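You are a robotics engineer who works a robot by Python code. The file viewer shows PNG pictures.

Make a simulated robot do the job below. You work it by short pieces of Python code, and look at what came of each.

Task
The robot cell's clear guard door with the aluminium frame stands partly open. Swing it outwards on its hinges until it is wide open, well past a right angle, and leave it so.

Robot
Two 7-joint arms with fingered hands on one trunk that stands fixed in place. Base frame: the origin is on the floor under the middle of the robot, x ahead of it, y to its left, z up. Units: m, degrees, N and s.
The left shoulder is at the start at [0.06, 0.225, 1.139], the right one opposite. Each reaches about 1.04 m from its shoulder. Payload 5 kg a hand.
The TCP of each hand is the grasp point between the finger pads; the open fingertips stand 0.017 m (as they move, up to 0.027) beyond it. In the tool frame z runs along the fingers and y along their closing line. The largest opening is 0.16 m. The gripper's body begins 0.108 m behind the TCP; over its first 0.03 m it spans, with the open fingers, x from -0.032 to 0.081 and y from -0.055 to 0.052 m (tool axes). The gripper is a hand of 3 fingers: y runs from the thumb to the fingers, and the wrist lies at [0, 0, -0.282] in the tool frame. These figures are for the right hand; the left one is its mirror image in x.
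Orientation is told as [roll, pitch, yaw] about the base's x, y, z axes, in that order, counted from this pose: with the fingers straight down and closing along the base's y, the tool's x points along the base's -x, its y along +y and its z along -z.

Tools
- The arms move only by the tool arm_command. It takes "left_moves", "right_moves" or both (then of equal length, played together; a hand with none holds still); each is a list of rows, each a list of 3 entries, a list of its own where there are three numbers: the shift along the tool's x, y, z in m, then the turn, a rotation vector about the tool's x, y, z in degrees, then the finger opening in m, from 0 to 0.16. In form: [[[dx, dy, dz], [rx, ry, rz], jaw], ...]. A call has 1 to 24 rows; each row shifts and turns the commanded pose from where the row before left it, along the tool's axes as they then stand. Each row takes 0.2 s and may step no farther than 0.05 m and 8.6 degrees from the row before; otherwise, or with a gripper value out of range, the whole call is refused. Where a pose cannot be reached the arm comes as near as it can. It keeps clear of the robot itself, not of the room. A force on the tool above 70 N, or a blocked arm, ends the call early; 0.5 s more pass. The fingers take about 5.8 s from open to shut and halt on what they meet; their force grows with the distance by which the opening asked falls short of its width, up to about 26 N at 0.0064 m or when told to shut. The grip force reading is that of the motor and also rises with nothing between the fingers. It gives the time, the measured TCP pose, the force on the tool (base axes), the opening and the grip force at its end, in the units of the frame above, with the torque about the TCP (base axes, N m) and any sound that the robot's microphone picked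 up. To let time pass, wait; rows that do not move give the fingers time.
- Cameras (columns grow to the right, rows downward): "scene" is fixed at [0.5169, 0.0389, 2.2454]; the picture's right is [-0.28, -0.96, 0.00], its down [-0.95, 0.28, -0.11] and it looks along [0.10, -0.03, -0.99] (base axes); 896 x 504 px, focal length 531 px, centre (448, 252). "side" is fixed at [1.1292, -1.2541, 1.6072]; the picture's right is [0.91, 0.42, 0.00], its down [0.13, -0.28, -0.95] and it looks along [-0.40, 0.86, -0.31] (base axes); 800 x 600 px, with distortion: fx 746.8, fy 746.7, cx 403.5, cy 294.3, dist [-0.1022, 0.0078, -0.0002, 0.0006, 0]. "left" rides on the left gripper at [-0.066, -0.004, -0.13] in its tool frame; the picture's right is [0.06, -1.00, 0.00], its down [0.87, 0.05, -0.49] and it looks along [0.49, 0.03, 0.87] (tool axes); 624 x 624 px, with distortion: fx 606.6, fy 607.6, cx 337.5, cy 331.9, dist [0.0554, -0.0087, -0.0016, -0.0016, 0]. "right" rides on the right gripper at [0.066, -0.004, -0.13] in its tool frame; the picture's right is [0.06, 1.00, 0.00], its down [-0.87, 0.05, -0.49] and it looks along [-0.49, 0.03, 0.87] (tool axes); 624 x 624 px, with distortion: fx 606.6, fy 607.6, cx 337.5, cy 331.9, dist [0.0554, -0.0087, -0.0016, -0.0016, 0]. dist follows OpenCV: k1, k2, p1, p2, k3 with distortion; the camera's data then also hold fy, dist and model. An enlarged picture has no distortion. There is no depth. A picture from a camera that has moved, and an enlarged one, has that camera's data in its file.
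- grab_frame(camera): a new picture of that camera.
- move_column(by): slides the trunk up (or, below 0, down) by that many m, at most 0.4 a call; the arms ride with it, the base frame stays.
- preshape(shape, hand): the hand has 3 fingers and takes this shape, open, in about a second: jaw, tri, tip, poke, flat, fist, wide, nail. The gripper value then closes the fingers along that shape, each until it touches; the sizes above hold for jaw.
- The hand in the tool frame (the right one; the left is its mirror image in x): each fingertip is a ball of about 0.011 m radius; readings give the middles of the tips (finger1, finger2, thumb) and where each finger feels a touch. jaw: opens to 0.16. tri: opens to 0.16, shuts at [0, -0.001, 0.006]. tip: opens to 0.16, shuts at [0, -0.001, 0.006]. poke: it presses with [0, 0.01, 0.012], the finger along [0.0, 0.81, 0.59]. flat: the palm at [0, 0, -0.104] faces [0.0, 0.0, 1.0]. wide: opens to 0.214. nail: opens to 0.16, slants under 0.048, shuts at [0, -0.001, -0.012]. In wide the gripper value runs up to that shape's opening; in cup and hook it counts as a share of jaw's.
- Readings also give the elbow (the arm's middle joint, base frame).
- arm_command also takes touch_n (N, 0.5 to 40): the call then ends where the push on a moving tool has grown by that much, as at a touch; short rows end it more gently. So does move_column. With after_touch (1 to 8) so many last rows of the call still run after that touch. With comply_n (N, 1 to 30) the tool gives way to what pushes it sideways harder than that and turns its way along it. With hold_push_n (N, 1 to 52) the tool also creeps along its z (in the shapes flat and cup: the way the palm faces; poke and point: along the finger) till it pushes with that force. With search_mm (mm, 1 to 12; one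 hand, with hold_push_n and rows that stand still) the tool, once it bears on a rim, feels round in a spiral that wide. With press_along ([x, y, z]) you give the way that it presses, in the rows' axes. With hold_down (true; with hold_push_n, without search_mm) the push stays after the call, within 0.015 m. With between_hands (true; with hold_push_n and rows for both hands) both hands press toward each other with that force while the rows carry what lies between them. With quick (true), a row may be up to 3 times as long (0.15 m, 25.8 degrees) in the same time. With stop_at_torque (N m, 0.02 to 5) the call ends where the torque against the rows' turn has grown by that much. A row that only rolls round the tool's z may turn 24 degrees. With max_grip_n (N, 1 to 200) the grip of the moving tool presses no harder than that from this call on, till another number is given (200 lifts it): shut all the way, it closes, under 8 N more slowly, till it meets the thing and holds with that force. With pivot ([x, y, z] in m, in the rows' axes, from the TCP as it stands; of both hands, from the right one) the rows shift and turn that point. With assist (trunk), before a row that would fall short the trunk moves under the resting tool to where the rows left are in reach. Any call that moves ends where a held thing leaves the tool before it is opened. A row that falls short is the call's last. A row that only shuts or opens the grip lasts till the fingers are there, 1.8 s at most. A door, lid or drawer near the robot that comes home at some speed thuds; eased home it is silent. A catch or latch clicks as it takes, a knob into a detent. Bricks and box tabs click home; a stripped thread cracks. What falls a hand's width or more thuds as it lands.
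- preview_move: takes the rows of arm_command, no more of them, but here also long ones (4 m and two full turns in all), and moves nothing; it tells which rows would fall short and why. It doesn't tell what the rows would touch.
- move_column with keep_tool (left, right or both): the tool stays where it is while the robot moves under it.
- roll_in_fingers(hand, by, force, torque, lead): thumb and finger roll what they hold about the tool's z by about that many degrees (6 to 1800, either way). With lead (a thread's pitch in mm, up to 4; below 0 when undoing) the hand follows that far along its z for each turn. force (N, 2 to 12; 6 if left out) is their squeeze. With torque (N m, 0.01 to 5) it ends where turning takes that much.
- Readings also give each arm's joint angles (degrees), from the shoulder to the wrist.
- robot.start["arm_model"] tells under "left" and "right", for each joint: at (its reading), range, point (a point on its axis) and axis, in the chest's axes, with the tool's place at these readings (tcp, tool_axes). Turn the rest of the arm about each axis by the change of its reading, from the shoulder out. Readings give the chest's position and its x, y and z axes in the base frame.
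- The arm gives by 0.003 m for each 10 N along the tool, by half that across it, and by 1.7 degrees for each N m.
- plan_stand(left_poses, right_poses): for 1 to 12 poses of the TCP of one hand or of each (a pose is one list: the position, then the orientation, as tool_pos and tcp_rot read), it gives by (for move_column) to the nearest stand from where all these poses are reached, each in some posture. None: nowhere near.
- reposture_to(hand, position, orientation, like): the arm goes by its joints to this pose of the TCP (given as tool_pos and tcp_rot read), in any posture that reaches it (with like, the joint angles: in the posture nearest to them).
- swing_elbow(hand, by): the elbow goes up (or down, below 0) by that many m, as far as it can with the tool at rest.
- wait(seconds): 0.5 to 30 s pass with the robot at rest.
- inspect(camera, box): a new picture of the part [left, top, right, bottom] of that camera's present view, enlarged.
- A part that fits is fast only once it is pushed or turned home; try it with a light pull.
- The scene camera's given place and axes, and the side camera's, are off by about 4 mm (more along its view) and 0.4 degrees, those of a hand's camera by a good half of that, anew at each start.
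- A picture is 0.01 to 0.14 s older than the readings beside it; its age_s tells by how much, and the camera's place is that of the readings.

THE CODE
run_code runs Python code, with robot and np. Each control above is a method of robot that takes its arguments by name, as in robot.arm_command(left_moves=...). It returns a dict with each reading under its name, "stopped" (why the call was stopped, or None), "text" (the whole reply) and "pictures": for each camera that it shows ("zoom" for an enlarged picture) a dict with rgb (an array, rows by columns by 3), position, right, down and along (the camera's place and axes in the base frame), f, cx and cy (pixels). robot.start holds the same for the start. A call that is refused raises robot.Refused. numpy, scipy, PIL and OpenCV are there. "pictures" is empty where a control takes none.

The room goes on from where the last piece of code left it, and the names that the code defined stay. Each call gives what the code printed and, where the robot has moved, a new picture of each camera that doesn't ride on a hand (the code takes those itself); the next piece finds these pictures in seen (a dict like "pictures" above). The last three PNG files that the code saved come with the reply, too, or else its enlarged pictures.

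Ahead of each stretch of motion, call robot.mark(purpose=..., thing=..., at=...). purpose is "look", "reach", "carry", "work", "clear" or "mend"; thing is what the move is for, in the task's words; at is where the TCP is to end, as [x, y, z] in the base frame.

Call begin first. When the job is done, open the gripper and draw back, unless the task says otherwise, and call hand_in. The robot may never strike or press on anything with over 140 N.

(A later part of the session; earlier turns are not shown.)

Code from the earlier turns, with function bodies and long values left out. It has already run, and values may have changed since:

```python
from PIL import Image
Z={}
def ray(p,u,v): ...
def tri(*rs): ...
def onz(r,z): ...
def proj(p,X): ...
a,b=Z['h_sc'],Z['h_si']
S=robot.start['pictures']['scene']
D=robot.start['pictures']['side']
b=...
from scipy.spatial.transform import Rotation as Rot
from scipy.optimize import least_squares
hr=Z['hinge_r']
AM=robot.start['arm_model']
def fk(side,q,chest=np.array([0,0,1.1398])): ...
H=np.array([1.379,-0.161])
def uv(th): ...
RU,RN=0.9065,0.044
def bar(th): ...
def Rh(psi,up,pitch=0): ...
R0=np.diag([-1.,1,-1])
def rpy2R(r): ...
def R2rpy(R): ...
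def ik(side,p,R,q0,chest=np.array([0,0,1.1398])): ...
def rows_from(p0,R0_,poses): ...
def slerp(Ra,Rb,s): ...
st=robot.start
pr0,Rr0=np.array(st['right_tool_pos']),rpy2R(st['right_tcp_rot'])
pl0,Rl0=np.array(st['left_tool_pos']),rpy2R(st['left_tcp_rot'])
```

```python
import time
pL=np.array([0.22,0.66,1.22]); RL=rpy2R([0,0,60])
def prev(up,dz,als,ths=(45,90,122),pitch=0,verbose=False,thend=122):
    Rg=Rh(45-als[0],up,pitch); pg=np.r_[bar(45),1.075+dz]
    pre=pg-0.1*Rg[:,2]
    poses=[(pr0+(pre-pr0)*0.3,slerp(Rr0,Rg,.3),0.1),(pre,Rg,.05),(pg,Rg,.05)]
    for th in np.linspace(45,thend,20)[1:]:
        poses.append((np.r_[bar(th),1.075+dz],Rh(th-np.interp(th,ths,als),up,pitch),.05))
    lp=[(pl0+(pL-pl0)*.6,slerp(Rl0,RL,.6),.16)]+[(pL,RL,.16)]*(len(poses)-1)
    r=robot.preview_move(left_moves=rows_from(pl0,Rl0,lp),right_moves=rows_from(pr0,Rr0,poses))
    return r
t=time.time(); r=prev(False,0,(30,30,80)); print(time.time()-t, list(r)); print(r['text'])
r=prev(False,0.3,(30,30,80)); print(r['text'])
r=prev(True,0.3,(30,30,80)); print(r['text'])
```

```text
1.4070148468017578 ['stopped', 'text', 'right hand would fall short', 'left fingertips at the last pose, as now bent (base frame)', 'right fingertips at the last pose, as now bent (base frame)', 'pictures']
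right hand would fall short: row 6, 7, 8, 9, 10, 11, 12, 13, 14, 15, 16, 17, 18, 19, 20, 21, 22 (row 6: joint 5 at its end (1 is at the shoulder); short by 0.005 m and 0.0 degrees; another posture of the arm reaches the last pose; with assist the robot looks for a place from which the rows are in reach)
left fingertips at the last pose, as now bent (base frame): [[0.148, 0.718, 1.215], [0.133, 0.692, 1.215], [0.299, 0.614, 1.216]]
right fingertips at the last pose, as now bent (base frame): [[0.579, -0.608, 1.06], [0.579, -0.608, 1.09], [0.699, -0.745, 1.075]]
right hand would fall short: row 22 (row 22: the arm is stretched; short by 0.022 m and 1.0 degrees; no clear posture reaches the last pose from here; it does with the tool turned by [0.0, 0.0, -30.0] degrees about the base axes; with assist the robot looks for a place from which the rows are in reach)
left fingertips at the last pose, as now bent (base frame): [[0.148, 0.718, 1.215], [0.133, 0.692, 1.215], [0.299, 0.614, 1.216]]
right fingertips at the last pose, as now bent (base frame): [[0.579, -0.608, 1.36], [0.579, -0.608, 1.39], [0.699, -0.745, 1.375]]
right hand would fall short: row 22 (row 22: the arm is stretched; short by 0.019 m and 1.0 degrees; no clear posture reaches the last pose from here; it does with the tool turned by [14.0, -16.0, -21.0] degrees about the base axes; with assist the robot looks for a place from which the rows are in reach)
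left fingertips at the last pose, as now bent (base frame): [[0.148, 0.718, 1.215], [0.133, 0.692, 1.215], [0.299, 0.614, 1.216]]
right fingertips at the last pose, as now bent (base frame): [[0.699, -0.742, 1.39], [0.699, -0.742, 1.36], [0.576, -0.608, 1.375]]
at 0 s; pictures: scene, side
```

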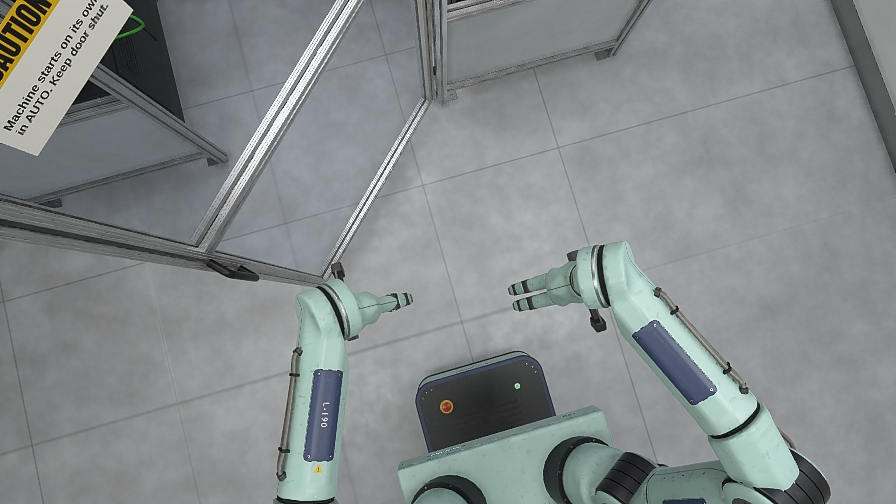

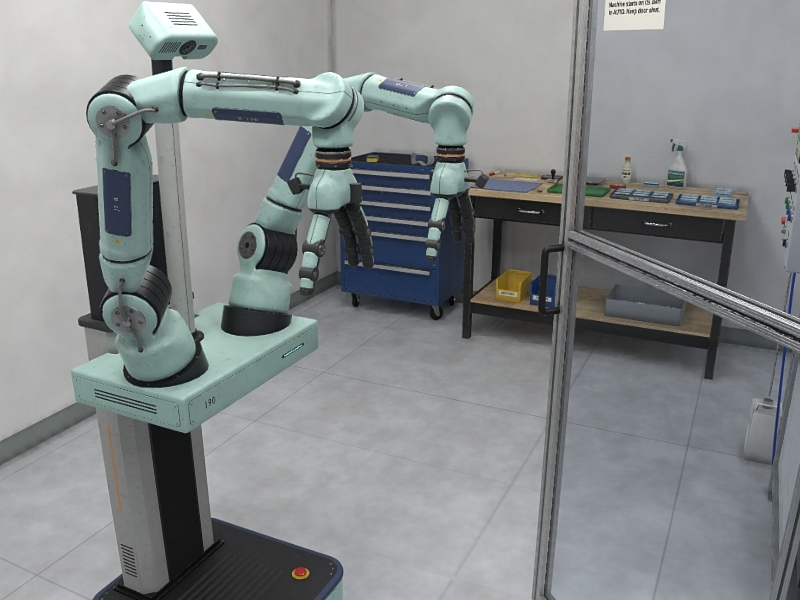

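```python
def door_pt(th,ru,rn,z): u,n=uv(th); return np.r_[H+ru*u+rn*n,z]
def full(dz,a0=28,a1=55,th1=112,up=False):
    z=1.075+dz
    Rg=Rh(45-a0,up); pg=np.r_[bar(45),z]+0.008*Rg[:,2]
    pre=pg-0.1*Rg[:,2]
    poses=[(pr0+(pre-pr0)*0.3,slerp(Rr0,Rg,.3),0.1),(pre,Rg,.05),(pg,Rg,.05)]
    for th in np.linspace(45,th1,14)[1:]:
        R=Rh(th-np.interp(th,(45,92,th1),(a0,a0,a1)),up)
        poses.append((np.r_[bar(th),z]+0.008*R[:,2],R,.05))
    poses.append((poses[-1][0]-0.05*R[:,2],R,.05))
    poses.append((door_pt(th1,1.0,0.0,z),Rh(th1-85,up),0.0))
    poses.append((door_pt(th1,0.98,-0.1,z),Rh(th1-110,up),0.0))
    poses.append((door_pt(th1,0.91,-0.09,z),Rh(th1-125,up),0.0))
    for th in [120,128,136]:
        poses.append((door_pt(th,0.91,-0.07,z),Rh(th1-125-(th-th1)*0.5,up),0.0))
    return poses
for dz in [0.15,0.2,0.25,0.3,0.34]:
    poses=full(dz)
    lp=[(pl0+(pL-pl0)*.6,slerp(Rl0,RL,.6),.16)]+[(pL,RL,.16)]*(len(poses)-1)
    r=robot.preview_move(left_moves=rows_from(pl0,Rl0,lp),right_moves=rows_from(pr0,Rr0,poses))
    print(dz,r['text'].split('\n')[0])
def ik2(side,p,R,q0,w=0.0006):
    lo,hi=np.array(AM[side]['range']).T; qh=np.array(AM[side]['at'])
    def f(q):
        t,Rq,_=fk(side,q); return np.r_[(t-p)*100,Rot.from_matrix(Rq@R.T).as_rotvec()*30,(q-q0)*0.003,w*100*((2*q-lo-hi)/(hi-lo))**3]
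    s=least_squares(f,np.clip(q0,lo+1e-3,hi-1e-3),bounds=(lo,hi)); return s.x,np.linalg.norm(s.fun[:6])
for dz in [0.28]:
    q=np.array(st['right_joint angles']); pp,RR=pr0,Rr0
    for p,R,_ in full(dz):
        for s in np.linspace(0,1,6)[1:]: q,e=ik2('right',pp+(p-pp)*s,slerp(RR,R,s),q)
        pp,RR=p,R; P=fk('right',q)[2]-[0,0,dz]; print(p[:2].round(2),q.round(),round(e,2),'elb',P[3].round(2),'wr',P[5].round(2))
```

```text
0.15 right hand would fall short: row 6, 7, 8, 9, 10, 11, 12, 13, 14, 15, 16, 17, 18, 19, 20, 21, 22, 23 (row 6: joint 5 at its end (1 is at the shoulder); short by 0.067 m and 5.0 degrees; another posture of the arm reaches the last pose; with assist the robot looks for a place from which the rows are in reach)
0.2 right hand would fall short: row 6, 7, 8, 9, 10, 11, 12, 13, 14, 15, 16, 17, 18, 19, 20, 21, 22 (row 6: joint 5 at its end (1 is at the shoulder); short by 0.044 m and 3.0 degrees; another posture of the arm reaches the last pose; with assist the robot looks for a place from which the rows are in reach)
0.25 right hand would fall short: row 7, 8, 9, 10, 11, 12, 20 (row 7: joint 5 at its end (1 is at the shoulder); short by 0.07 m and 5.0 degrees; another posture of the arm reaches the last pose; with assist the robot looks for a place from which the rows are in reach)
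0.3 every row is in reach
0.34 every row is in reach
[ 0.53 -0.  ] [-39.  13.   4.  97. -54.  74. -63.] 0.0 elb [ 0.16 -0.28  1.25] wr [ 0.41 -0.03  1.25]
[0.62 0.42] [ -69.   58.   -8.   68. -123.   58.    8.] 0.0 elb [0.2  0.03 1.14] wr [0.35 0.34 1.08]
[0.71 0.45] [ -60.   73.   -6.   38. -111.   49.   -8.] 0.0 elb [0.26 0.07 1.06] wr [0.45 0.37 1.08]
[0.66 0.39] [ -65.   53.  -11.   75. -131.   47.   21.] 0.0 elb [ 0.22 -0.01  1.16] wr [0.4  0.28 1.08]
[0.62 0.32] [ -65.   40.  -11.   97. -147.   48.   35.] 0.0 elb [ 0.19 -0.08  1.21] wr [0.37 0.19 1.08]
[0.58 0.25] [ -61.   27.   -8.  114. -161.   50.   44.] 0.0 elb [ 0.17 -0.17  1.24] wr [0.34 0.1  1.08]
[0.54 0.18] [   8.   33.   71.  127. -164.   64.    7.] 0.22 elb [ 0.29 -0.34  1.17] wr [0.32 0.01 1.08]
[0.51 0.1 ] [  36.   41.   97.  137. -161.   59.   -4.] 0.0 elb [ 0.29 -0.44  1.1 ] wr [ 0.31 -0.09  1.08]
[0.49 0.02] [  58.   49.  114.  141. -148.   43.  -14.] 0.0 elb [ 0.24 -0.53  1.04] wr [ 0.31 -0.19  1.08]
[ 0.48 -0.06] [  81.   50.  122.  140. -122.   15.  -27.] 0.0 elb [ 0.14 -0.59  1.02] wr [ 0.31 -0.28  1.08]
[ 0.48 -0.14] [ 80.  72. 129. 133. -73.  36. -95.] 0.0 elb [ 0.15 -0.62  0.88] wr [ 0.33 -0.38  1.08]
[ 0.48 -0.22] [  80.   80.  134.  122.  -60.   56. -123.] 0.0 elb [ 0.15 -0.62  0.82] wr [ 0.35 -0.47  1.08]
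[ 0.49 -0.3 ] [  84.   81.  135.  112.  -55.   67. -137.] 0.0 elb [ 0.13 -0.62  0.81] wr [ 0.36 -0.55  1.08]
[ 0.5  -0.38] [  86.   79.  134.   99.  -53.   76. -149.] 0.0 elb [ 0.11 -0.62  0.82] wr [ 0.37 -0.63  1.08]
[ 0.53 -0.46] [  85.   76.  131.   84.  -54.   87. -161.] 0.0 elb [ 0.12 -0.62  0.85] wr [ 0.38 -0.7   1.08]
[ 0.56 -0.53] [  78.   74.  134.   64.  -66.  103. -172.] 0.0 elb [ 0.17 -0.61  0.86] wr [ 0.41 -0.77  1.08]
[ 0.53 -0.58] [  75.   78.  147.   61.  -83.  115. -172.] 1.07 elb [ 0.18 -0.61  0.84] wr [ 0.37 -0.8   1.07]
[ 0.45 -0.54] [ 102.   85.  147.  108.  -75.   69. -129.] 0.0 elb [-0.01 -0.62  0.79] wr [ 0.2  -0.66  1.08]
[ 0.43 -0.44] [ 129.   68.  147.  142. -111.   36.  -51.] 0.08 elb [-0.15 -0.56  0.93] wr [ 0.15 -0.45  1.07]
[ 0.5  -0.42] [ 111.   54.  140.  145. -151.   71.  -28.] 0.0 elb [-0.03 -0.59  1.  ] wr [ 0.23 -0.36  1.08]
[ 0.56 -0.56] [ 107.   62.  129.  129. -151.   59.  -40.] 0.0 elb [-0.01 -0.61  0.94] wr [ 0.29 -0.47  1.08]
[ 0.62 -0.67] [ 100.   62.  120.  110. -149.   49.  -46.] 0.0 elb [ 0.03 -0.62  0.93] wr [ 0.36 -0.57  1.08]
[ 0.7  -0.77] [  87.   60.  110.   85. -145.   38.  -51.] 0.0 elb [ 0.11 -0.62  0.94] wr [ 0.44 -0.65  1.08]
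at 0 s; pictures: scene, side
```

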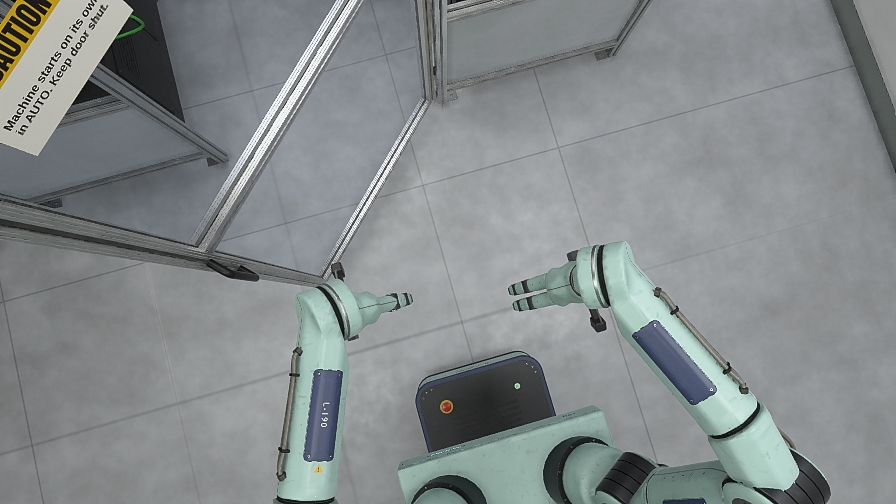

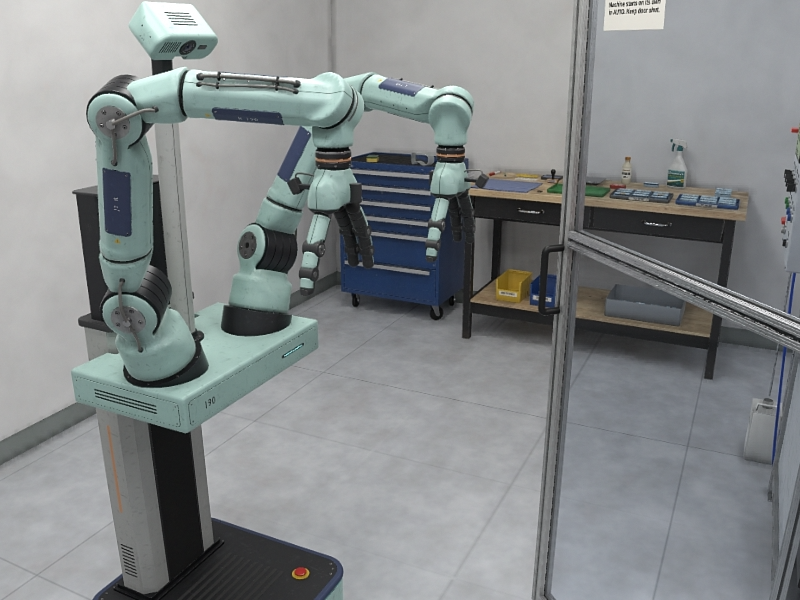

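```python
for up in [False,True]:
  for a0 in [12,20,28]:
    for dz in [0.27,0.30,0.33,0.36,0.39]:
        poses=full(dz,a0=a0,up=up)
        lp=[(pl0+(pL-pl0)*.6,slerp(Rl0,RL,.6),.16)]+[(pL,RL,.16)]*(len(poses)-1)
        r=robot.preview_move(left_moves=rows_from(pl0,Rl0,lp),right_moves=rows_from(pr0,Rr0,poses))
        print(up,a0,dz,r['text'].split('\n')[0][:190])
```

```text
False 12 0.27 every row is in reach
False 12 0.3 every row is in reach
False 12 0.33 every row is in reach
False 12 0.36 every row is in reach
False 12 0.39 every row is in reach
False 20 0.27 right hand would fall short: row 6, 7, 8, 9, 10 (row 6: joint 5 at its end (1 is at the shoulder); short by 0.049 m and 4.0 degrees; another posture of the arm reaches the last pose; with as
False 20 0.3 every row is in reach
False 20 0.33 every row is in reach
False 20 0.36 every row is in reach
False 20 0.39 every row is in reach
False 28 0.27 right hand would fall short: row 7, 8, 9 (row 7: joint 5 at its end (1 is at the shoulder); short by 0.051 m and 4.0 degrees; another posture of the arm reaches the last pose; with assist th
False 28 0.3 every row is in reach
False 28 0.33 every row is in reach
False 28 0.36 right hand would fall short: row 3 (row 3: the arm is stretched; short by 0.01 m and 0.0 degrees; another posture of the arm reaches the last pose; with assist the robot looks for a place fr
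False 28 0.39 right hand would fall short: row 3 (row 3: the arm is stretched; short by 0.029 m and 0.0 degrees; another posture of the arm reaches the last pose; with assist the robot looks for a place f
True 12 0.27 every row is in reach
True 12 0.3 every row is in reach
True 12 0.33 every row is in reach
True 12 0.36 every row is in reach
True 12 0.39 every row is in reach
True 20 0.27 every row is in reach
True 20 0.3 every row is in reach
True 20 0.33 every row is in reach
True 20 0.36 every row is in reach
True 20 0.39 every row is in reach
True 28 0.27 every row is in reach
True 28 0.3 every row is in reach
True 28 0.33 every row is in reach
True 28 0.36 right hand would fall short: row 3 (row 3: the arm is stretched; short by 0.011 m and 0.0 degrees; another posture of the arm reaches the last pose; with assist the robot looks for a place f
True 28 0.39 right hand would fall short: row 3 (row 3: the arm is stretched; short by 0.03 m and 0.0 degrees; another posture of the arm reaches the last pose; with assist the robot looks for a place fr
at 0 s; pictures: scene, side
```

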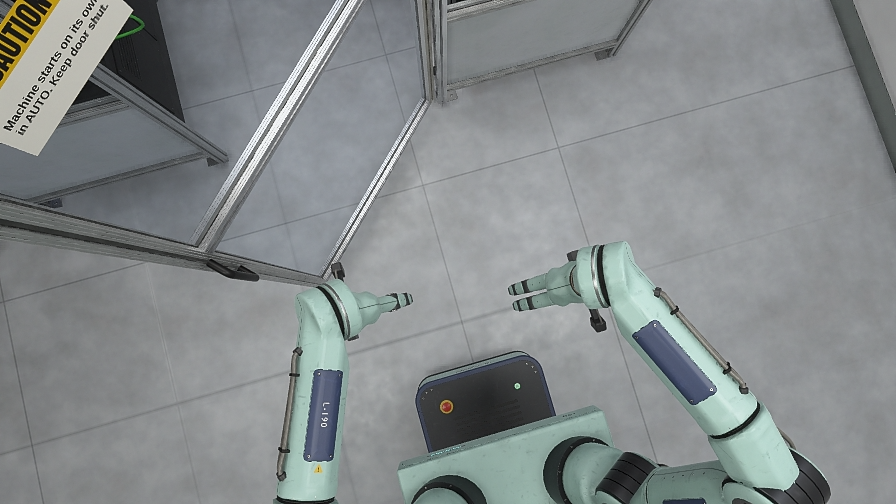

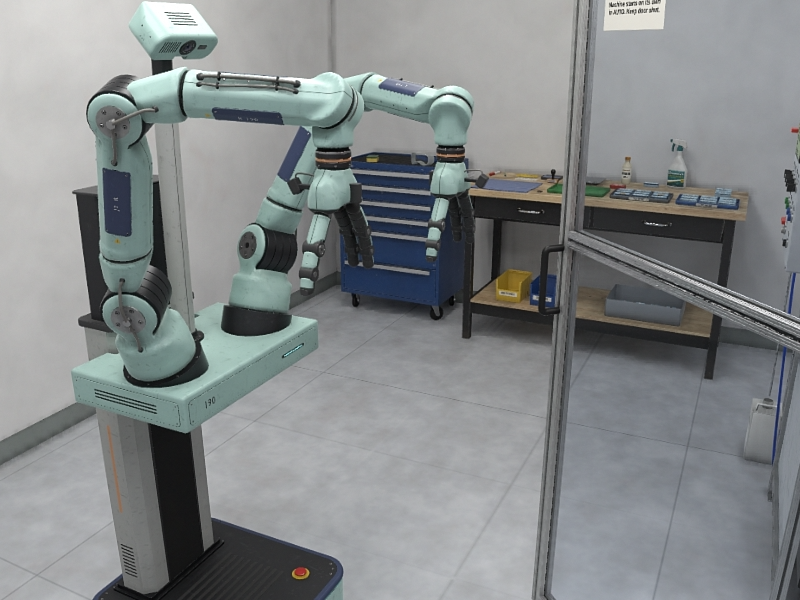

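```python
def pose(r,s): return np.array(r[s+'_tool_pos']),rpy2R(r[s+'_tcp_rot'])
def show(r,s='right'):
    print('stopped:',r['stopped'])
    print('\n'.join(l for l in r['text'].split('\n') if not l.startswith('left' if s=='right' else 'zzz') and not l.startswith('chest axes')))
def ease(n,a=0.25):
    t=(np.arange(n)+.5)/n; v=np.minimum(1,np.minimum(t,1-t)/a); return np.cumsum(v)/v.sum()
A0=20; ZG=1.075
Rg=Rh(45-A0,False); pre=np.r_[bar(45),ZG]-0.09*Rg[:,2]
robot.mark(purpose='reach',thing="guard door's handle",at=pre.tolist())
r=robot.move_column(by=-0.33); show(r,'both')
pr,Rr=pose(r,'right'); pl,Rl=pose(r,'left')
pL=np.array([0.24,0.62,pl[2]]); RL=rpy2R([0,0,55])
ss=ease(22)
rr=rows_from(pr,Rr,[(pr+(pre-pr)*s,slerp(Rr,Rg,s),0.055) for s in ss])
lr=rows_from(pl,Rl,[(pl+(pL-pl)*s,slerp(Rl,RL,s),0.16) for s in ss])
pv=robot.preview_move(left_moves=lr,right_moves=rr); print(pv['text'])
if pv['text'].startswith('every row'):
    r=robot.arm_command(left_moves=lr,right_moves=rr); show(r,'both')
    Z['pre']=robot.grab_frame(camera='right')['pictures']['right']; Image.fromarray(Z['pre']['rgb']).save('pre.png')
```

```text
stopped: None
time: 4.5
left_tool_pos: [0.5532, 0.202, 0.8801]
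left_tcp_rot: [0.0, -0.1, -0.1]
left_wrist_force: [0.4, 1.0, -0.7]
left_ft_torque: [-0.01, -0.01, -0.01]
left_finger_gap: 0.1601
left_gripper_force: 0.0
left_shape: jaw
left_fingertips: [[-0.0149, 0.0912, 0.006], [0.0154, 0.0915, 0.0055], [0.0004, -0.0916, 0.0046]]
left_joint angles: [-15.9, 18.0, 0.3, 85.8, -49.9, 99.2, 79.4]
left_elbow: [0.2163, 0.3102, 1.1733]
right_tool_pos: [0.4992, -0.1847, 0.915]
right_tcp_rot: [0.0, 0.0, 0.0]
right_wrist_force: [-0.2, 0.7, 0.7]
right_ft_torque: [-0.03, 0.0, -0.02]
right_finger_gap: 0.1598
right_gripper_force: 0.0
right_shape: jaw
right_fingertips: [[0.0143, 0.0907, 0.007], [-0.0154, 0.0893, 0.0071], [-0.0003, -0.0921, 0.0045]]
right_joint angles: [-24.5, 11.3, -4.0, 90.8, -50.3, 103.2, -99.0]
right_elbow: [0.1696, -0.3143, 1.1886]
trunk travel left (down, up): [-0.197, 0.393]
chest position: [-0.0, 0.0008, 0.8095]
every row is in reach
left fingertips at the last pose, as now bent (base frame): [[0.173, 0.683, 0.875], [0.156, 0.658, 0.875], [0.315, 0.566, 0.876]]
right fingertips at the last pose, as now bent (base frame): [[0.593, 0.495, 1.06], [0.593, 0.495, 1.09], [0.668, 0.329, 1.075]]
stopped: None
time: 9.4
left_tool_pos: [0.2395, 0.6168, 0.8801]
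left_tcp_rot: [0.0, 0.0, 54.9]
left_wrist_force: [0.3, 0.0, 0.3]
left_ft_torque: [0.02, -0.03, -0.03]
left_finger_gap: 0.1601
left_gripper_force: 0.1
left_shape: jaw
left_fingertips: [[-0.0149, 0.0912, 0.006], [0.0154, 0.0915, 0.0055], [0.0004, -0.0916, 0.0046]]
left_joint angles: [10.4, -14.7, -32.6, 97.3, -52.4, 98.0, 72.7]
left_elbow: [-0.015, 0.3688, 1.1784]
right_tool_pos: [0.6244, 0.4095, 1.0745]
right_tcp_rot: [60.2, -89.8, -35.2]
right_wrist_force: [0.1, -0.4, 0.2]
right_ft_torque: [0.03, -0.02, 0.01]
right_finger_gap: 0.0554
right_gripper_force: 0.0
right_shape: jaw
right_fingertips: [[0.0154, 0.0376, 0.0055], [-0.0141, 0.0378, 0.0063], [0.0007, -0.039, 0.0047]]
right_joint angles: [-64.5, 50.1, -4.9, 71.9, -125.6, 46.9, 10.2]
right_elbow: [0.2047, -0.0243, 1.125]
left joints allow a turn about the tool's z of: [250.0, -100.0]
right joints allow a turn about the tool's z of: [190.0, -200.0]
trunk travel left (down, up): [-0.197, 0.393]
chest position: [-0.0003, -0.0002, 0.8094]
at 9 s; pictures: scene, side, pre.png
```

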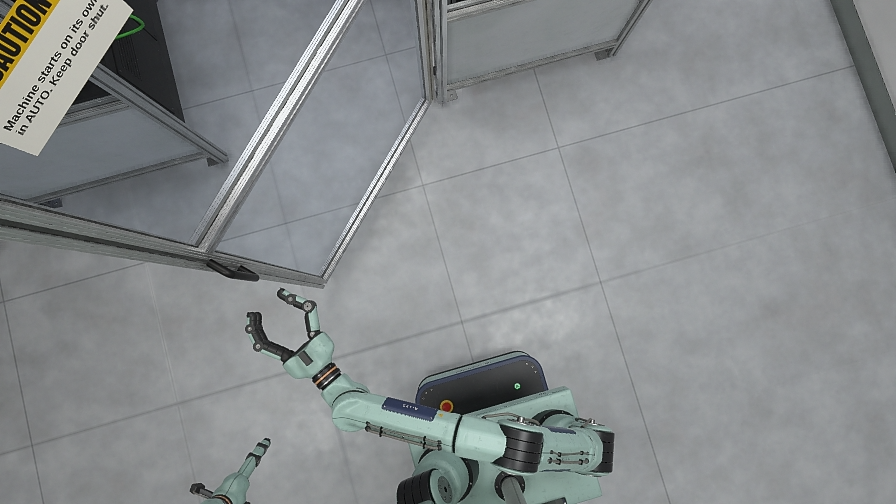

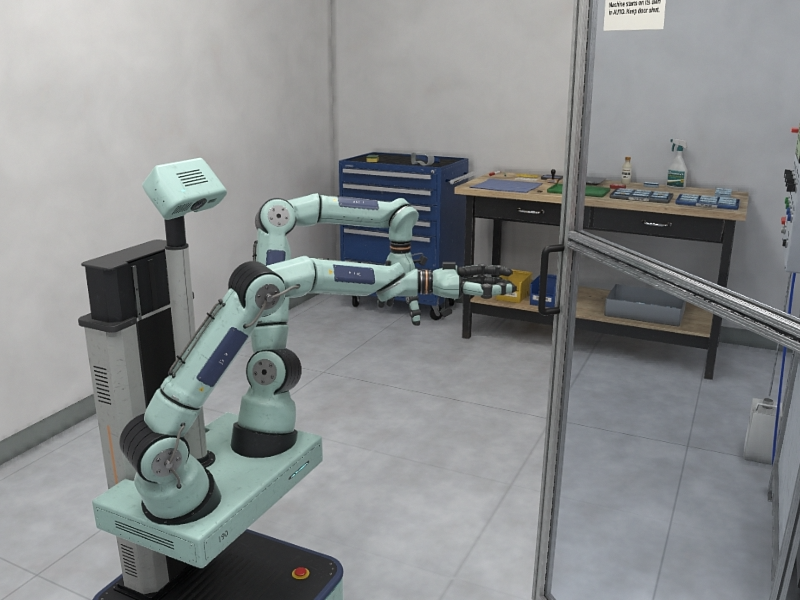

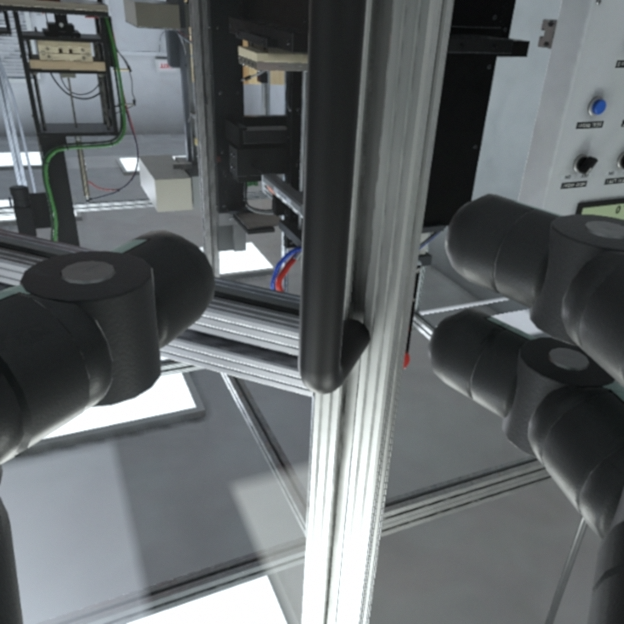

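```python
P=Z['pre']
print(proj(P,[[.7069,.4489,1.154],[.7069,.4489,1.075],[.7069,.4489,1.04],[.7425,.484,1.154]]))
print('top corner',tri(ray(a,455,333),ray(b,298,173),ray(P,322,370)),tri(ray(b,298,173),ray(P,322,370)))
g=P['rgb'].astype(float).mean(2)
for v in [110,200,260]: print(v,g[v,296:366:2].round().astype(int))
pr,Rr=pose(r,'right')
for u,v in [(332,110),(328,200),(322,370)]:
    o,d=ray(P,u,v); o2=Rr.T@(o-pr); d2=Rr.T@d; print(o2+d2*(0.091-o2[2])/d2[2])
print('plan in tool',Rr.T@(np.r_[bar(45),ZG]-pr))
print('tips',proj(P,pr+np.array(r['right_fingertips'])@Rr.T))
for n,c,bx in [('hs','scene',[190,240,340,390])]:
    p=robot.inspect(camera=c,box=bx)['pictures']['zoom']; Z[n]=p; Image.fromarray(p['rgb']).save(n+'.png')
    print(proj(p,pr+np.array(r['right_fingertips'])@Rr.T))
for n,c,bx in [('hd','side',[440,230,590,330])]:
    p=robot.inspect(camera=c,box=bx)['pictures']['zoom']; Z[n]=p; Image.fromarray(p['rgb']).save(n+'.png')
    print(proj(p,pr+np.array(r['right_fingertips'])@Rr.T))
```

```text
[[327.1503 370.0844]
 [338.3957 189.3039]
 [344.7171  85.8781]
 [361.9885 320.4054]]
Traceback (most recent call last):
  File "code11", line 4, in <module>
    print('top corner',tri(ray(a,455,333),ray(b,298,173),ray(P,322,370)),tri(ray(b,298,173),ray(P,322,370)))
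                                          ~~~^^^^^^^^^^^
  File "code3", line 7, in ray
    else: x,y=(u-p['cx'])/p['f'],(v-p['cy'])/p['f']
                 ~^^^^^^
TypeError: list indices must be integers or slices, not str
at 9 s; pictures: none, as the robot has not moved
```

```python
print('top corner',tri(ray(Z['h_sc'],455,333),ray(Z['h_si'],298,173),ray(P,322,370)),tri(ray(Z['h_si'],298,173),ray(P,322,370)))
g=P['rgb'].astype(float).mean(2)
for v in [110,200,260]: print(v,g[v,296:366:2].round().astype(int))
pr,Rr=pose(r,'right')
for u,v in [(332,110),(328,200),(322,370)]:
    o,d=ray(P,u,v); o2=Rr.T@(o-pr); d2=Rr.T@d; print(o2+d2*(0.091-o2[2])/d2[2])
print('plan in tool',Rr.T@(np.r_[bar(45),ZG]-pr))
print('tips',proj(P,pr+np.array(r['right_fingertips'])@Rr.T))
for n,c,bx in [('hs','scene',[190,240,340,390]),('hd','side',[440,230,590,330])]:
    p=robot.inspect(camera=c,box=bx)['pictures']['zoom']; Z[n]=p; Image.fromarray(p['rgb']).save(n+'.png')
    print(proj(p,pr+np.array(r['right_fingertips'])@Rr.T))
```

```text
top corner (array([0.7068, 0.4468, 1.1539]), [0.0019, 0.002, 0.0005]) (array([0.7054, 0.4459, 1.1531]), [0.0007, 0.0007])
110 [ 37  39  33 104 113  79  48  34  33  35  35  37  38  39  37  37  35  35
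  32  33  34  33  33  32  33  32  31  30  32  33  38  94 120 107  70]
200 [ 61  53  50  64  88  47  37  37  40  43  44  43  43  42  42  40  37  37
  37  36  37  36  35  35  34  33  35  47 121 121  95  64  54  55  59]
260 [105 103 118 107  47  40  42  46  49  50  52  50  48  46  44  41  42  41
  41  42  40  39  35  35  36  62 131 120  82  52  44  50  50  53  63]
[ 0.0265 -0.0031  0.091 ]
[-0.0048 -0.0027  0.091 ]
[-0.0796 -0.0011  0.091 ]
plan in tool [-0.0007  0.0008  0.0914]
tips [[500.8128 237.8491]
 [478.1246 345.0173]
 [173.1745 277.6735]]
[[429.8932 262.1679]
 [412.7508 262.1047]
 [513.7309 185.7229]]
[[353.9822 312.7506]
 [358.5449 251.9541]
 [375.8388 332.89  ]]
at 9 s; pictures: hs.png, hd.png
```

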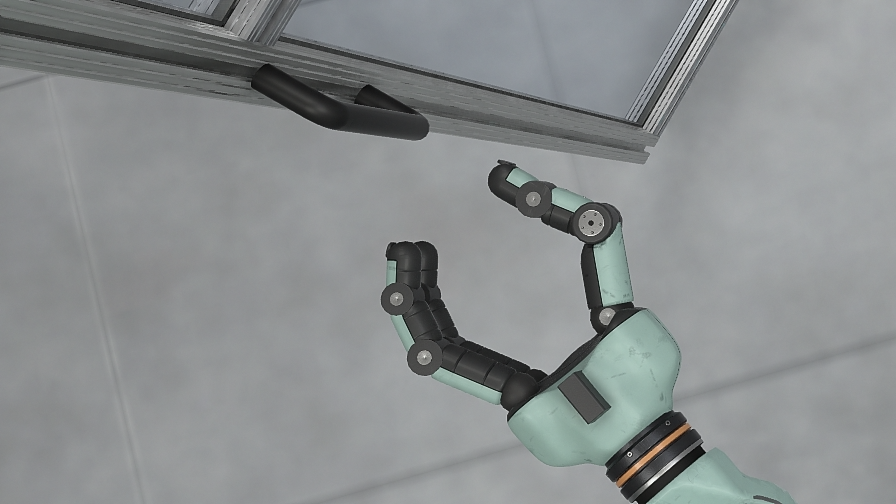

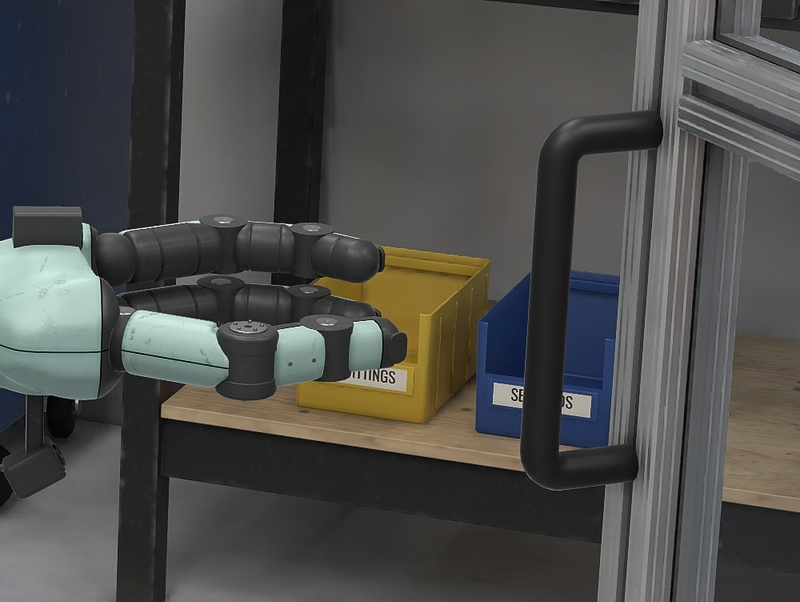

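```python
B0=np.array([0.7047,0.4446]); H=np.array([1.371,-0.165]); DEP=0.006
u_,n_=uv(45); RU,RN=(B0-H)@u_,(B0-H)@n_; print(RU,RN)
pr,Rr=pose(r,'right')
pg=np.r_[B0,ZG]+DEP*Rg[:,2]
def al(th): return np.interp(th,(45,92,112),(A0,A0,50))
def gp(th):
    R=Rh(th-al(th),False); return np.r_[bar(th),ZG]+DEP*R[:,2],R
pv=robot.preview_move(right_moves=rows_from(pr,Rr,[(*gp(t),0.02) for t in np.linspace(45,112,24)])); print(pv['text'])
if pv['text'].startswith('every row'):
    robot.mark(purpose='reach',thing="guard door's handle",at=pg.tolist())
    ps=[(pr+(pg-pr)*s,slerp(Rr,Rg,s),0.042) for s in ease(7,0.3)]+[(pg,Rg,0.0)]*2
    r=robot.arm_command(right_moves=rows_from(pr,Rr,ps)); show(r)
    Image.fromarray(robot.grab_frame(camera='right')['pictures']['right']['rgb']).save('g.png')
    Image.fromarray(robot.inspect(camera='scene',box=[180,230,320,350])['pictures']['zoom']['rgb']).save('g2.png')
```

```text
0.902197542115916 0.04009295449327729
every row is in reach
right fingertips at the last pose, as now bent (base frame): [[0.523, -0.511, 1.062], [0.523, -0.511, 1.092], [0.591, -0.548, 1.077]]
stopped: None
time: 13.8
right_tool_pos: [0.7137, 0.4435, 1.0756]
right_tcp_rot: [173.3, -89.8, -148.5]
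right_wrist_force: [6.0, -4.7, 0.5]
right_mean force: [4.34, -3.39, -0.07]
right_ft_torque: [-0.02, -0.02, 0.11]
right_finger_gap: 0.0029
right_gripper_force: 25.8
right_shape: jaw
right_fingertips: [[0.0145, 0.0046, 0.0027], [-0.0149, 0.0038, 0.0033], [-0.0007, -0.0057, 0.0011]]
right_touch: [-, -, [-0.0001, -0.0033, -0.0049]]
right_joint angles: [-57.4, 64.8, -1.7, 43.7, -112.0, 38.6, -6.9]
right_elbow: [0.266, 0.032, 1.0467]
right joints allow a turn about the tool's z of: [190.0, -160.0]
trunk travel left (down, up): [-0.197, 0.393]
chest position: [0.0, -0.0004, 0.8094]
at 14 s; pictures: scene, side, g.png, g2.png
```

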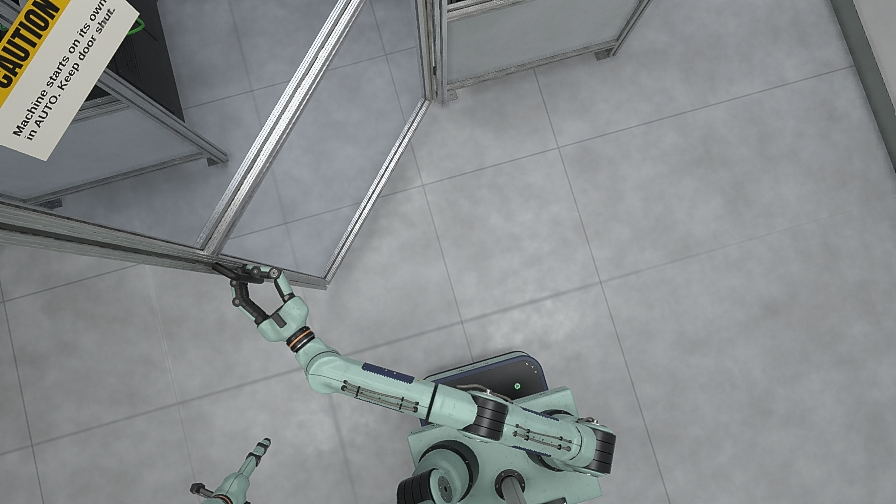

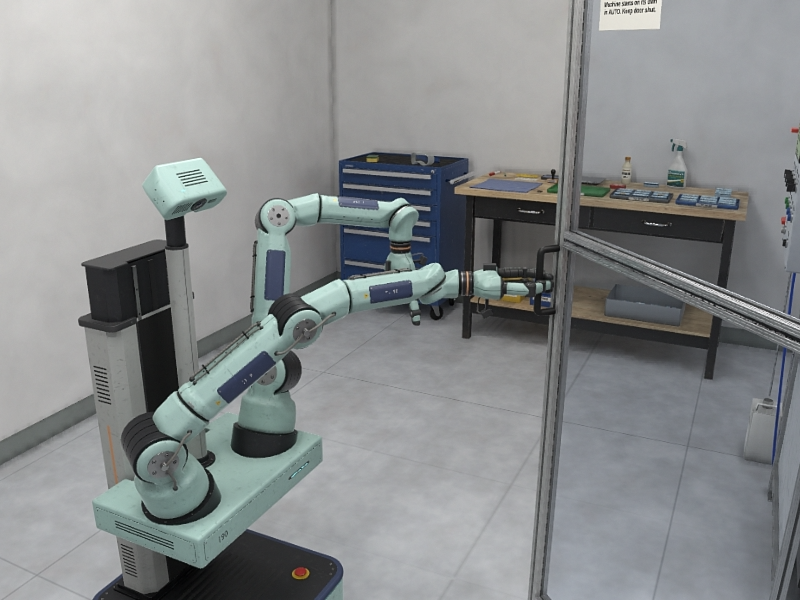

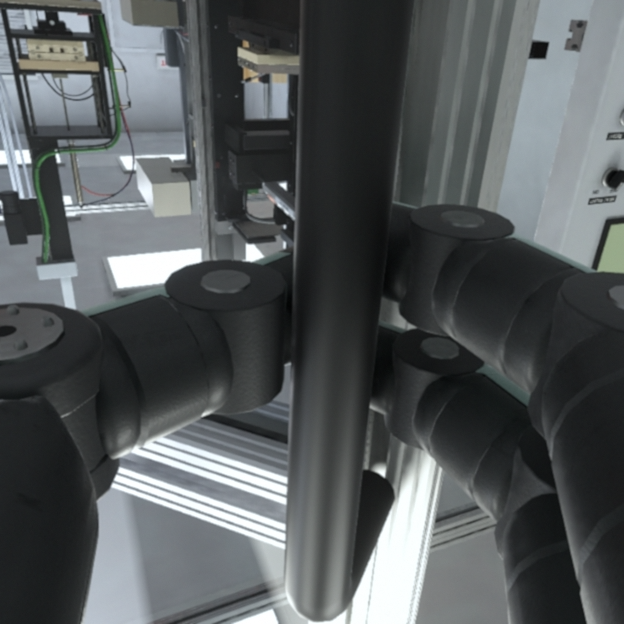

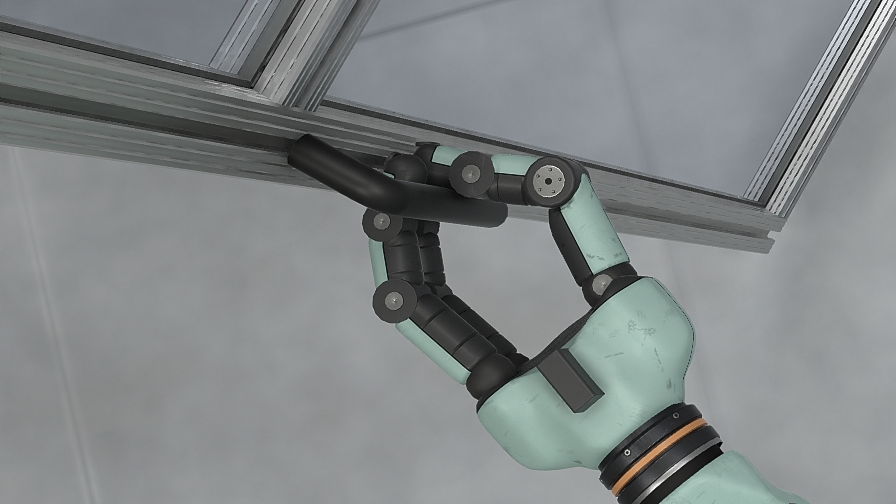

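```python
G=robot.grab_frame(camera='right')['pictures']['right']
pr,Rr=pose(r,'right')
X=onz(ray(G,317,590),1.153); print('bar top',X,Rr.T@(X-pr))
o,d=ray(G,343,200); o2=Rr.T@(o-pr); d2=Rr.T@d; bt=o2+d2*(-0.02-o2[2])/d2[2]; print('bar in tool',bt)
DEP=0.02
Bn=(pr-DEP*Rr[:,2])[:2]; rad=np.linalg.norm(Bn-H)
RN=0.042; RU=np.sqrt(rad**2-RN**2)
def ang(Bxy): v=Bxy-H; return np.degrees(np.arctan2(-v[0],v[1])-np.arctan2(RN,RU))
th0=ang(Bn); print(Bn,rad,th0)
rows=rows_from(pr,Rr,[(*gp(th0+(78-th0)*s),0.0) for s in ease(24,0.22)])
pv=robot.preview_move(right_moves=rows); print(pv['text'])
if pv['text'].startswith('every row') and abs(bt[1])<0.004:
    robot.mark(purpose='work',thing="guard door",at=gp(78)[0].tolist())
    r=robot.arm_command(right_moves=rows); show(r); print(gp(78)[0])
    Image.fromarray(robot.grab_frame(camera='right')['pictures']['right']['rgb']).save('g.png')
```

```text
bar top [0.6982 0.4346 1.153 ] [-0.0775 -0.0016 -0.0176]
bar in tool [ 0.032  -0.0018 -0.02  ]
[0.6955 0.4351] 0.9035337836955499 45.71608068485733
every row is in reach
right fingertips at the last pose, as now bent (base frame): [[0.486, 0.006, 1.062], [0.486, 0.007, 1.092], [0.494, 0.0, 1.077]]
stopped: None
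time: 19.7
right_tool_pos: [0.4947, -0.0, 1.0765]
right_tcp_rot: [61.0, -89.7, -3.1]
right_wrist_force: [13.6, -2.1, -0.3]
right_ft_torque: [0.04, 0.01, 0.17]
right_finger_gap: 0.0001
right_gripper_force: 25.8
right_shape: jaw
right_fingertips: [[0.0146, 0.0031, 0.0031], [-0.0148, 0.0028, 0.0028], [-0.0002, -0.0073, 0.0026]]
right_touch: [-, -, [-0.0001, -0.0035, -0.0051]]
right_joint angles: [75.3, 36.7, 118.0, 130.2, -135.2, 3.9, -0.1]
right_elbow: [0.1502, -0.5324, 1.0503]
right joints allow a turn about the tool's z of: [260.0, -200.0]
trunk travel left (down, up): [-0.197, 0.393]
chest position: [0.0004, -0.0, 0.8082]
[ 0.49   -0.0015  1.075 ]
at 20 s; pictures: scene, side, g.png
```

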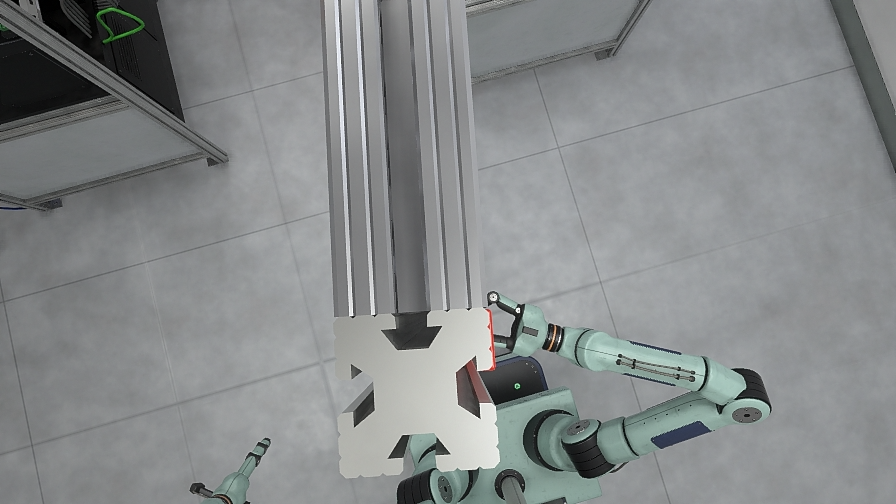

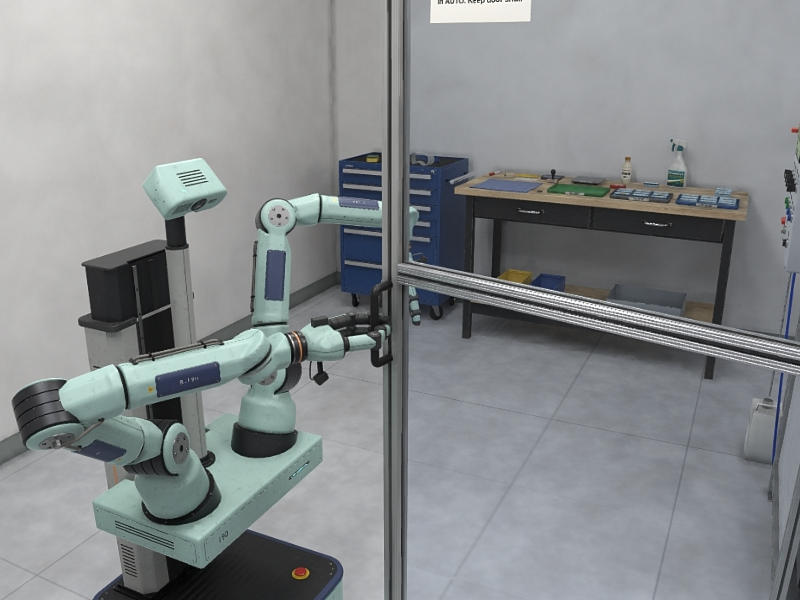

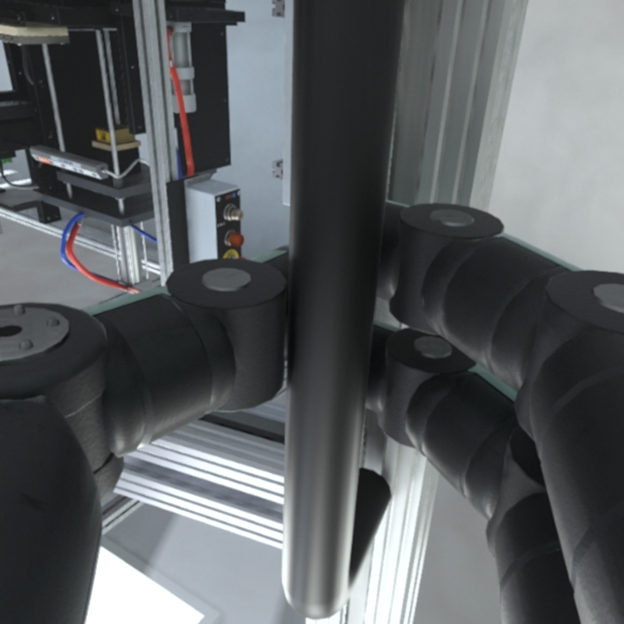

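```python
def cmd_pose(r):
    k='right fingertips at the last pose, as now bent (base frame)'; j=0.0
    f=lambda d: np.array(robot.preview_move(right_moves=[[d,[0,0,0],j]])[k],float).mean(0)
    c=f([0,0,0]); x=c-f([-1.,0,0]); z=f([0,0,1.])-c
    z/=np.linalg.norm(z); x-=z*(x@z); x/=np.linalg.norm(x); R=np.stack([x,np.cross(z,x),z],1)
    return c-R@np.array(r['right_fingertips']).mean(0),R
pc,Rc=cmd_pose(r); pr,Rr=pose(r,'right'); print(pc,pr,np.degrees(Rot.from_matrix(Rc.T@Rr).as_rotvec()))
H=np.array([1.378,-0.160])
Bn=(pr-DEP*Rr[:,2])[:2]; rad=np.linalg.norm(Bn-H); print(rad,np.linalg.norm(np.array([0.6955,0.4351])-H))
RU=np.sqrt(rad**2-RN**2); th0=ang(Bn); print(th0)
def al(th): return np.interp(th,(45,88,112),(A0,A0,50))
off=pc-gp(th0)[0]; print(off)
ps=[]
for i,s in enumerate(ease(24,0.22)):
    p,R=gp(th0+(112-th0)*s); ps.append((p+off*max(0,1-(i+1)/4),R,0.0))
rows=rows_from(pc,Rc,ps)
pv=robot.preview_move(right_moves=rows); print(pv['text'])
if pv['text'].startswith('every row') and np.linalg.norm(off)<0.012:
    robot.mark(purpose='work',thing="guard door",at=gp(112)[0].tolist())
    r=robot.arm_command(right_moves=rows); show(r); print(gp(112)[0])
    Image.fromarray(robot.grab_frame(camera='right')['pictures']['right']['rgb']).save('g.png')
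```

```text
[0.4881 0.0032 1.0769] [ 0.4947 -0.      1.0765] [ 0.317  -0.0267  0.4327]
0.9053024052638955 0.9055110490767078
78.24880758883675
[-0.0065  0.0031  0.0019]
every row is in reach
right fingertips at the last pose, as now bent (base frame): [[0.563, -0.517, 1.06], [0.563, -0.517, 1.09], [0.572, -0.521, 1.075]]
stopped: stopped in row 17 (right hand): the held thing left the tool; the commanded pose is now the measured one
time: 24.1
right_tool_pos: [0.5187, -0.3908, 1.0762]
right_tcp_rot: [-1.0, -90.0, 66.0]
right_wrist_force: [1.9, 0.5, 0.4]
right_ft_torque: [-0.02, 0.0, 0.06]
right_finger_gap: 0.0001
right_gripper_force: 2.8
right_shape: jaw
right_fingertips: [[0.015, 0.0048, 0.0036], [-0.0146, 0.0055, 0.0027], [-0.0002, -0.0073, 0.0026]]
right_touch: [-, -, [-0.0007, -0.0028, -0.0034]]
right_joint angles: [97.7, 45.1, 105.0, 87.0, -136.5, -81.7, 36.5]
right_elbow: [0.0585, -0.5878, 0.9855]
right joints allow a turn about the tool's z of: [150.0, -220.0]
trunk travel left (down, up): [-0.196, 0.394]
chest position: [0.0006, -0.0002, 0.8068]
stopped in row 17 (right hand): the held thing left the tool; the commanded pose is now the measured one
[ 0.5646 -0.52    1.075 ]
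at 24 s; pictures: scene, side, g.png
```

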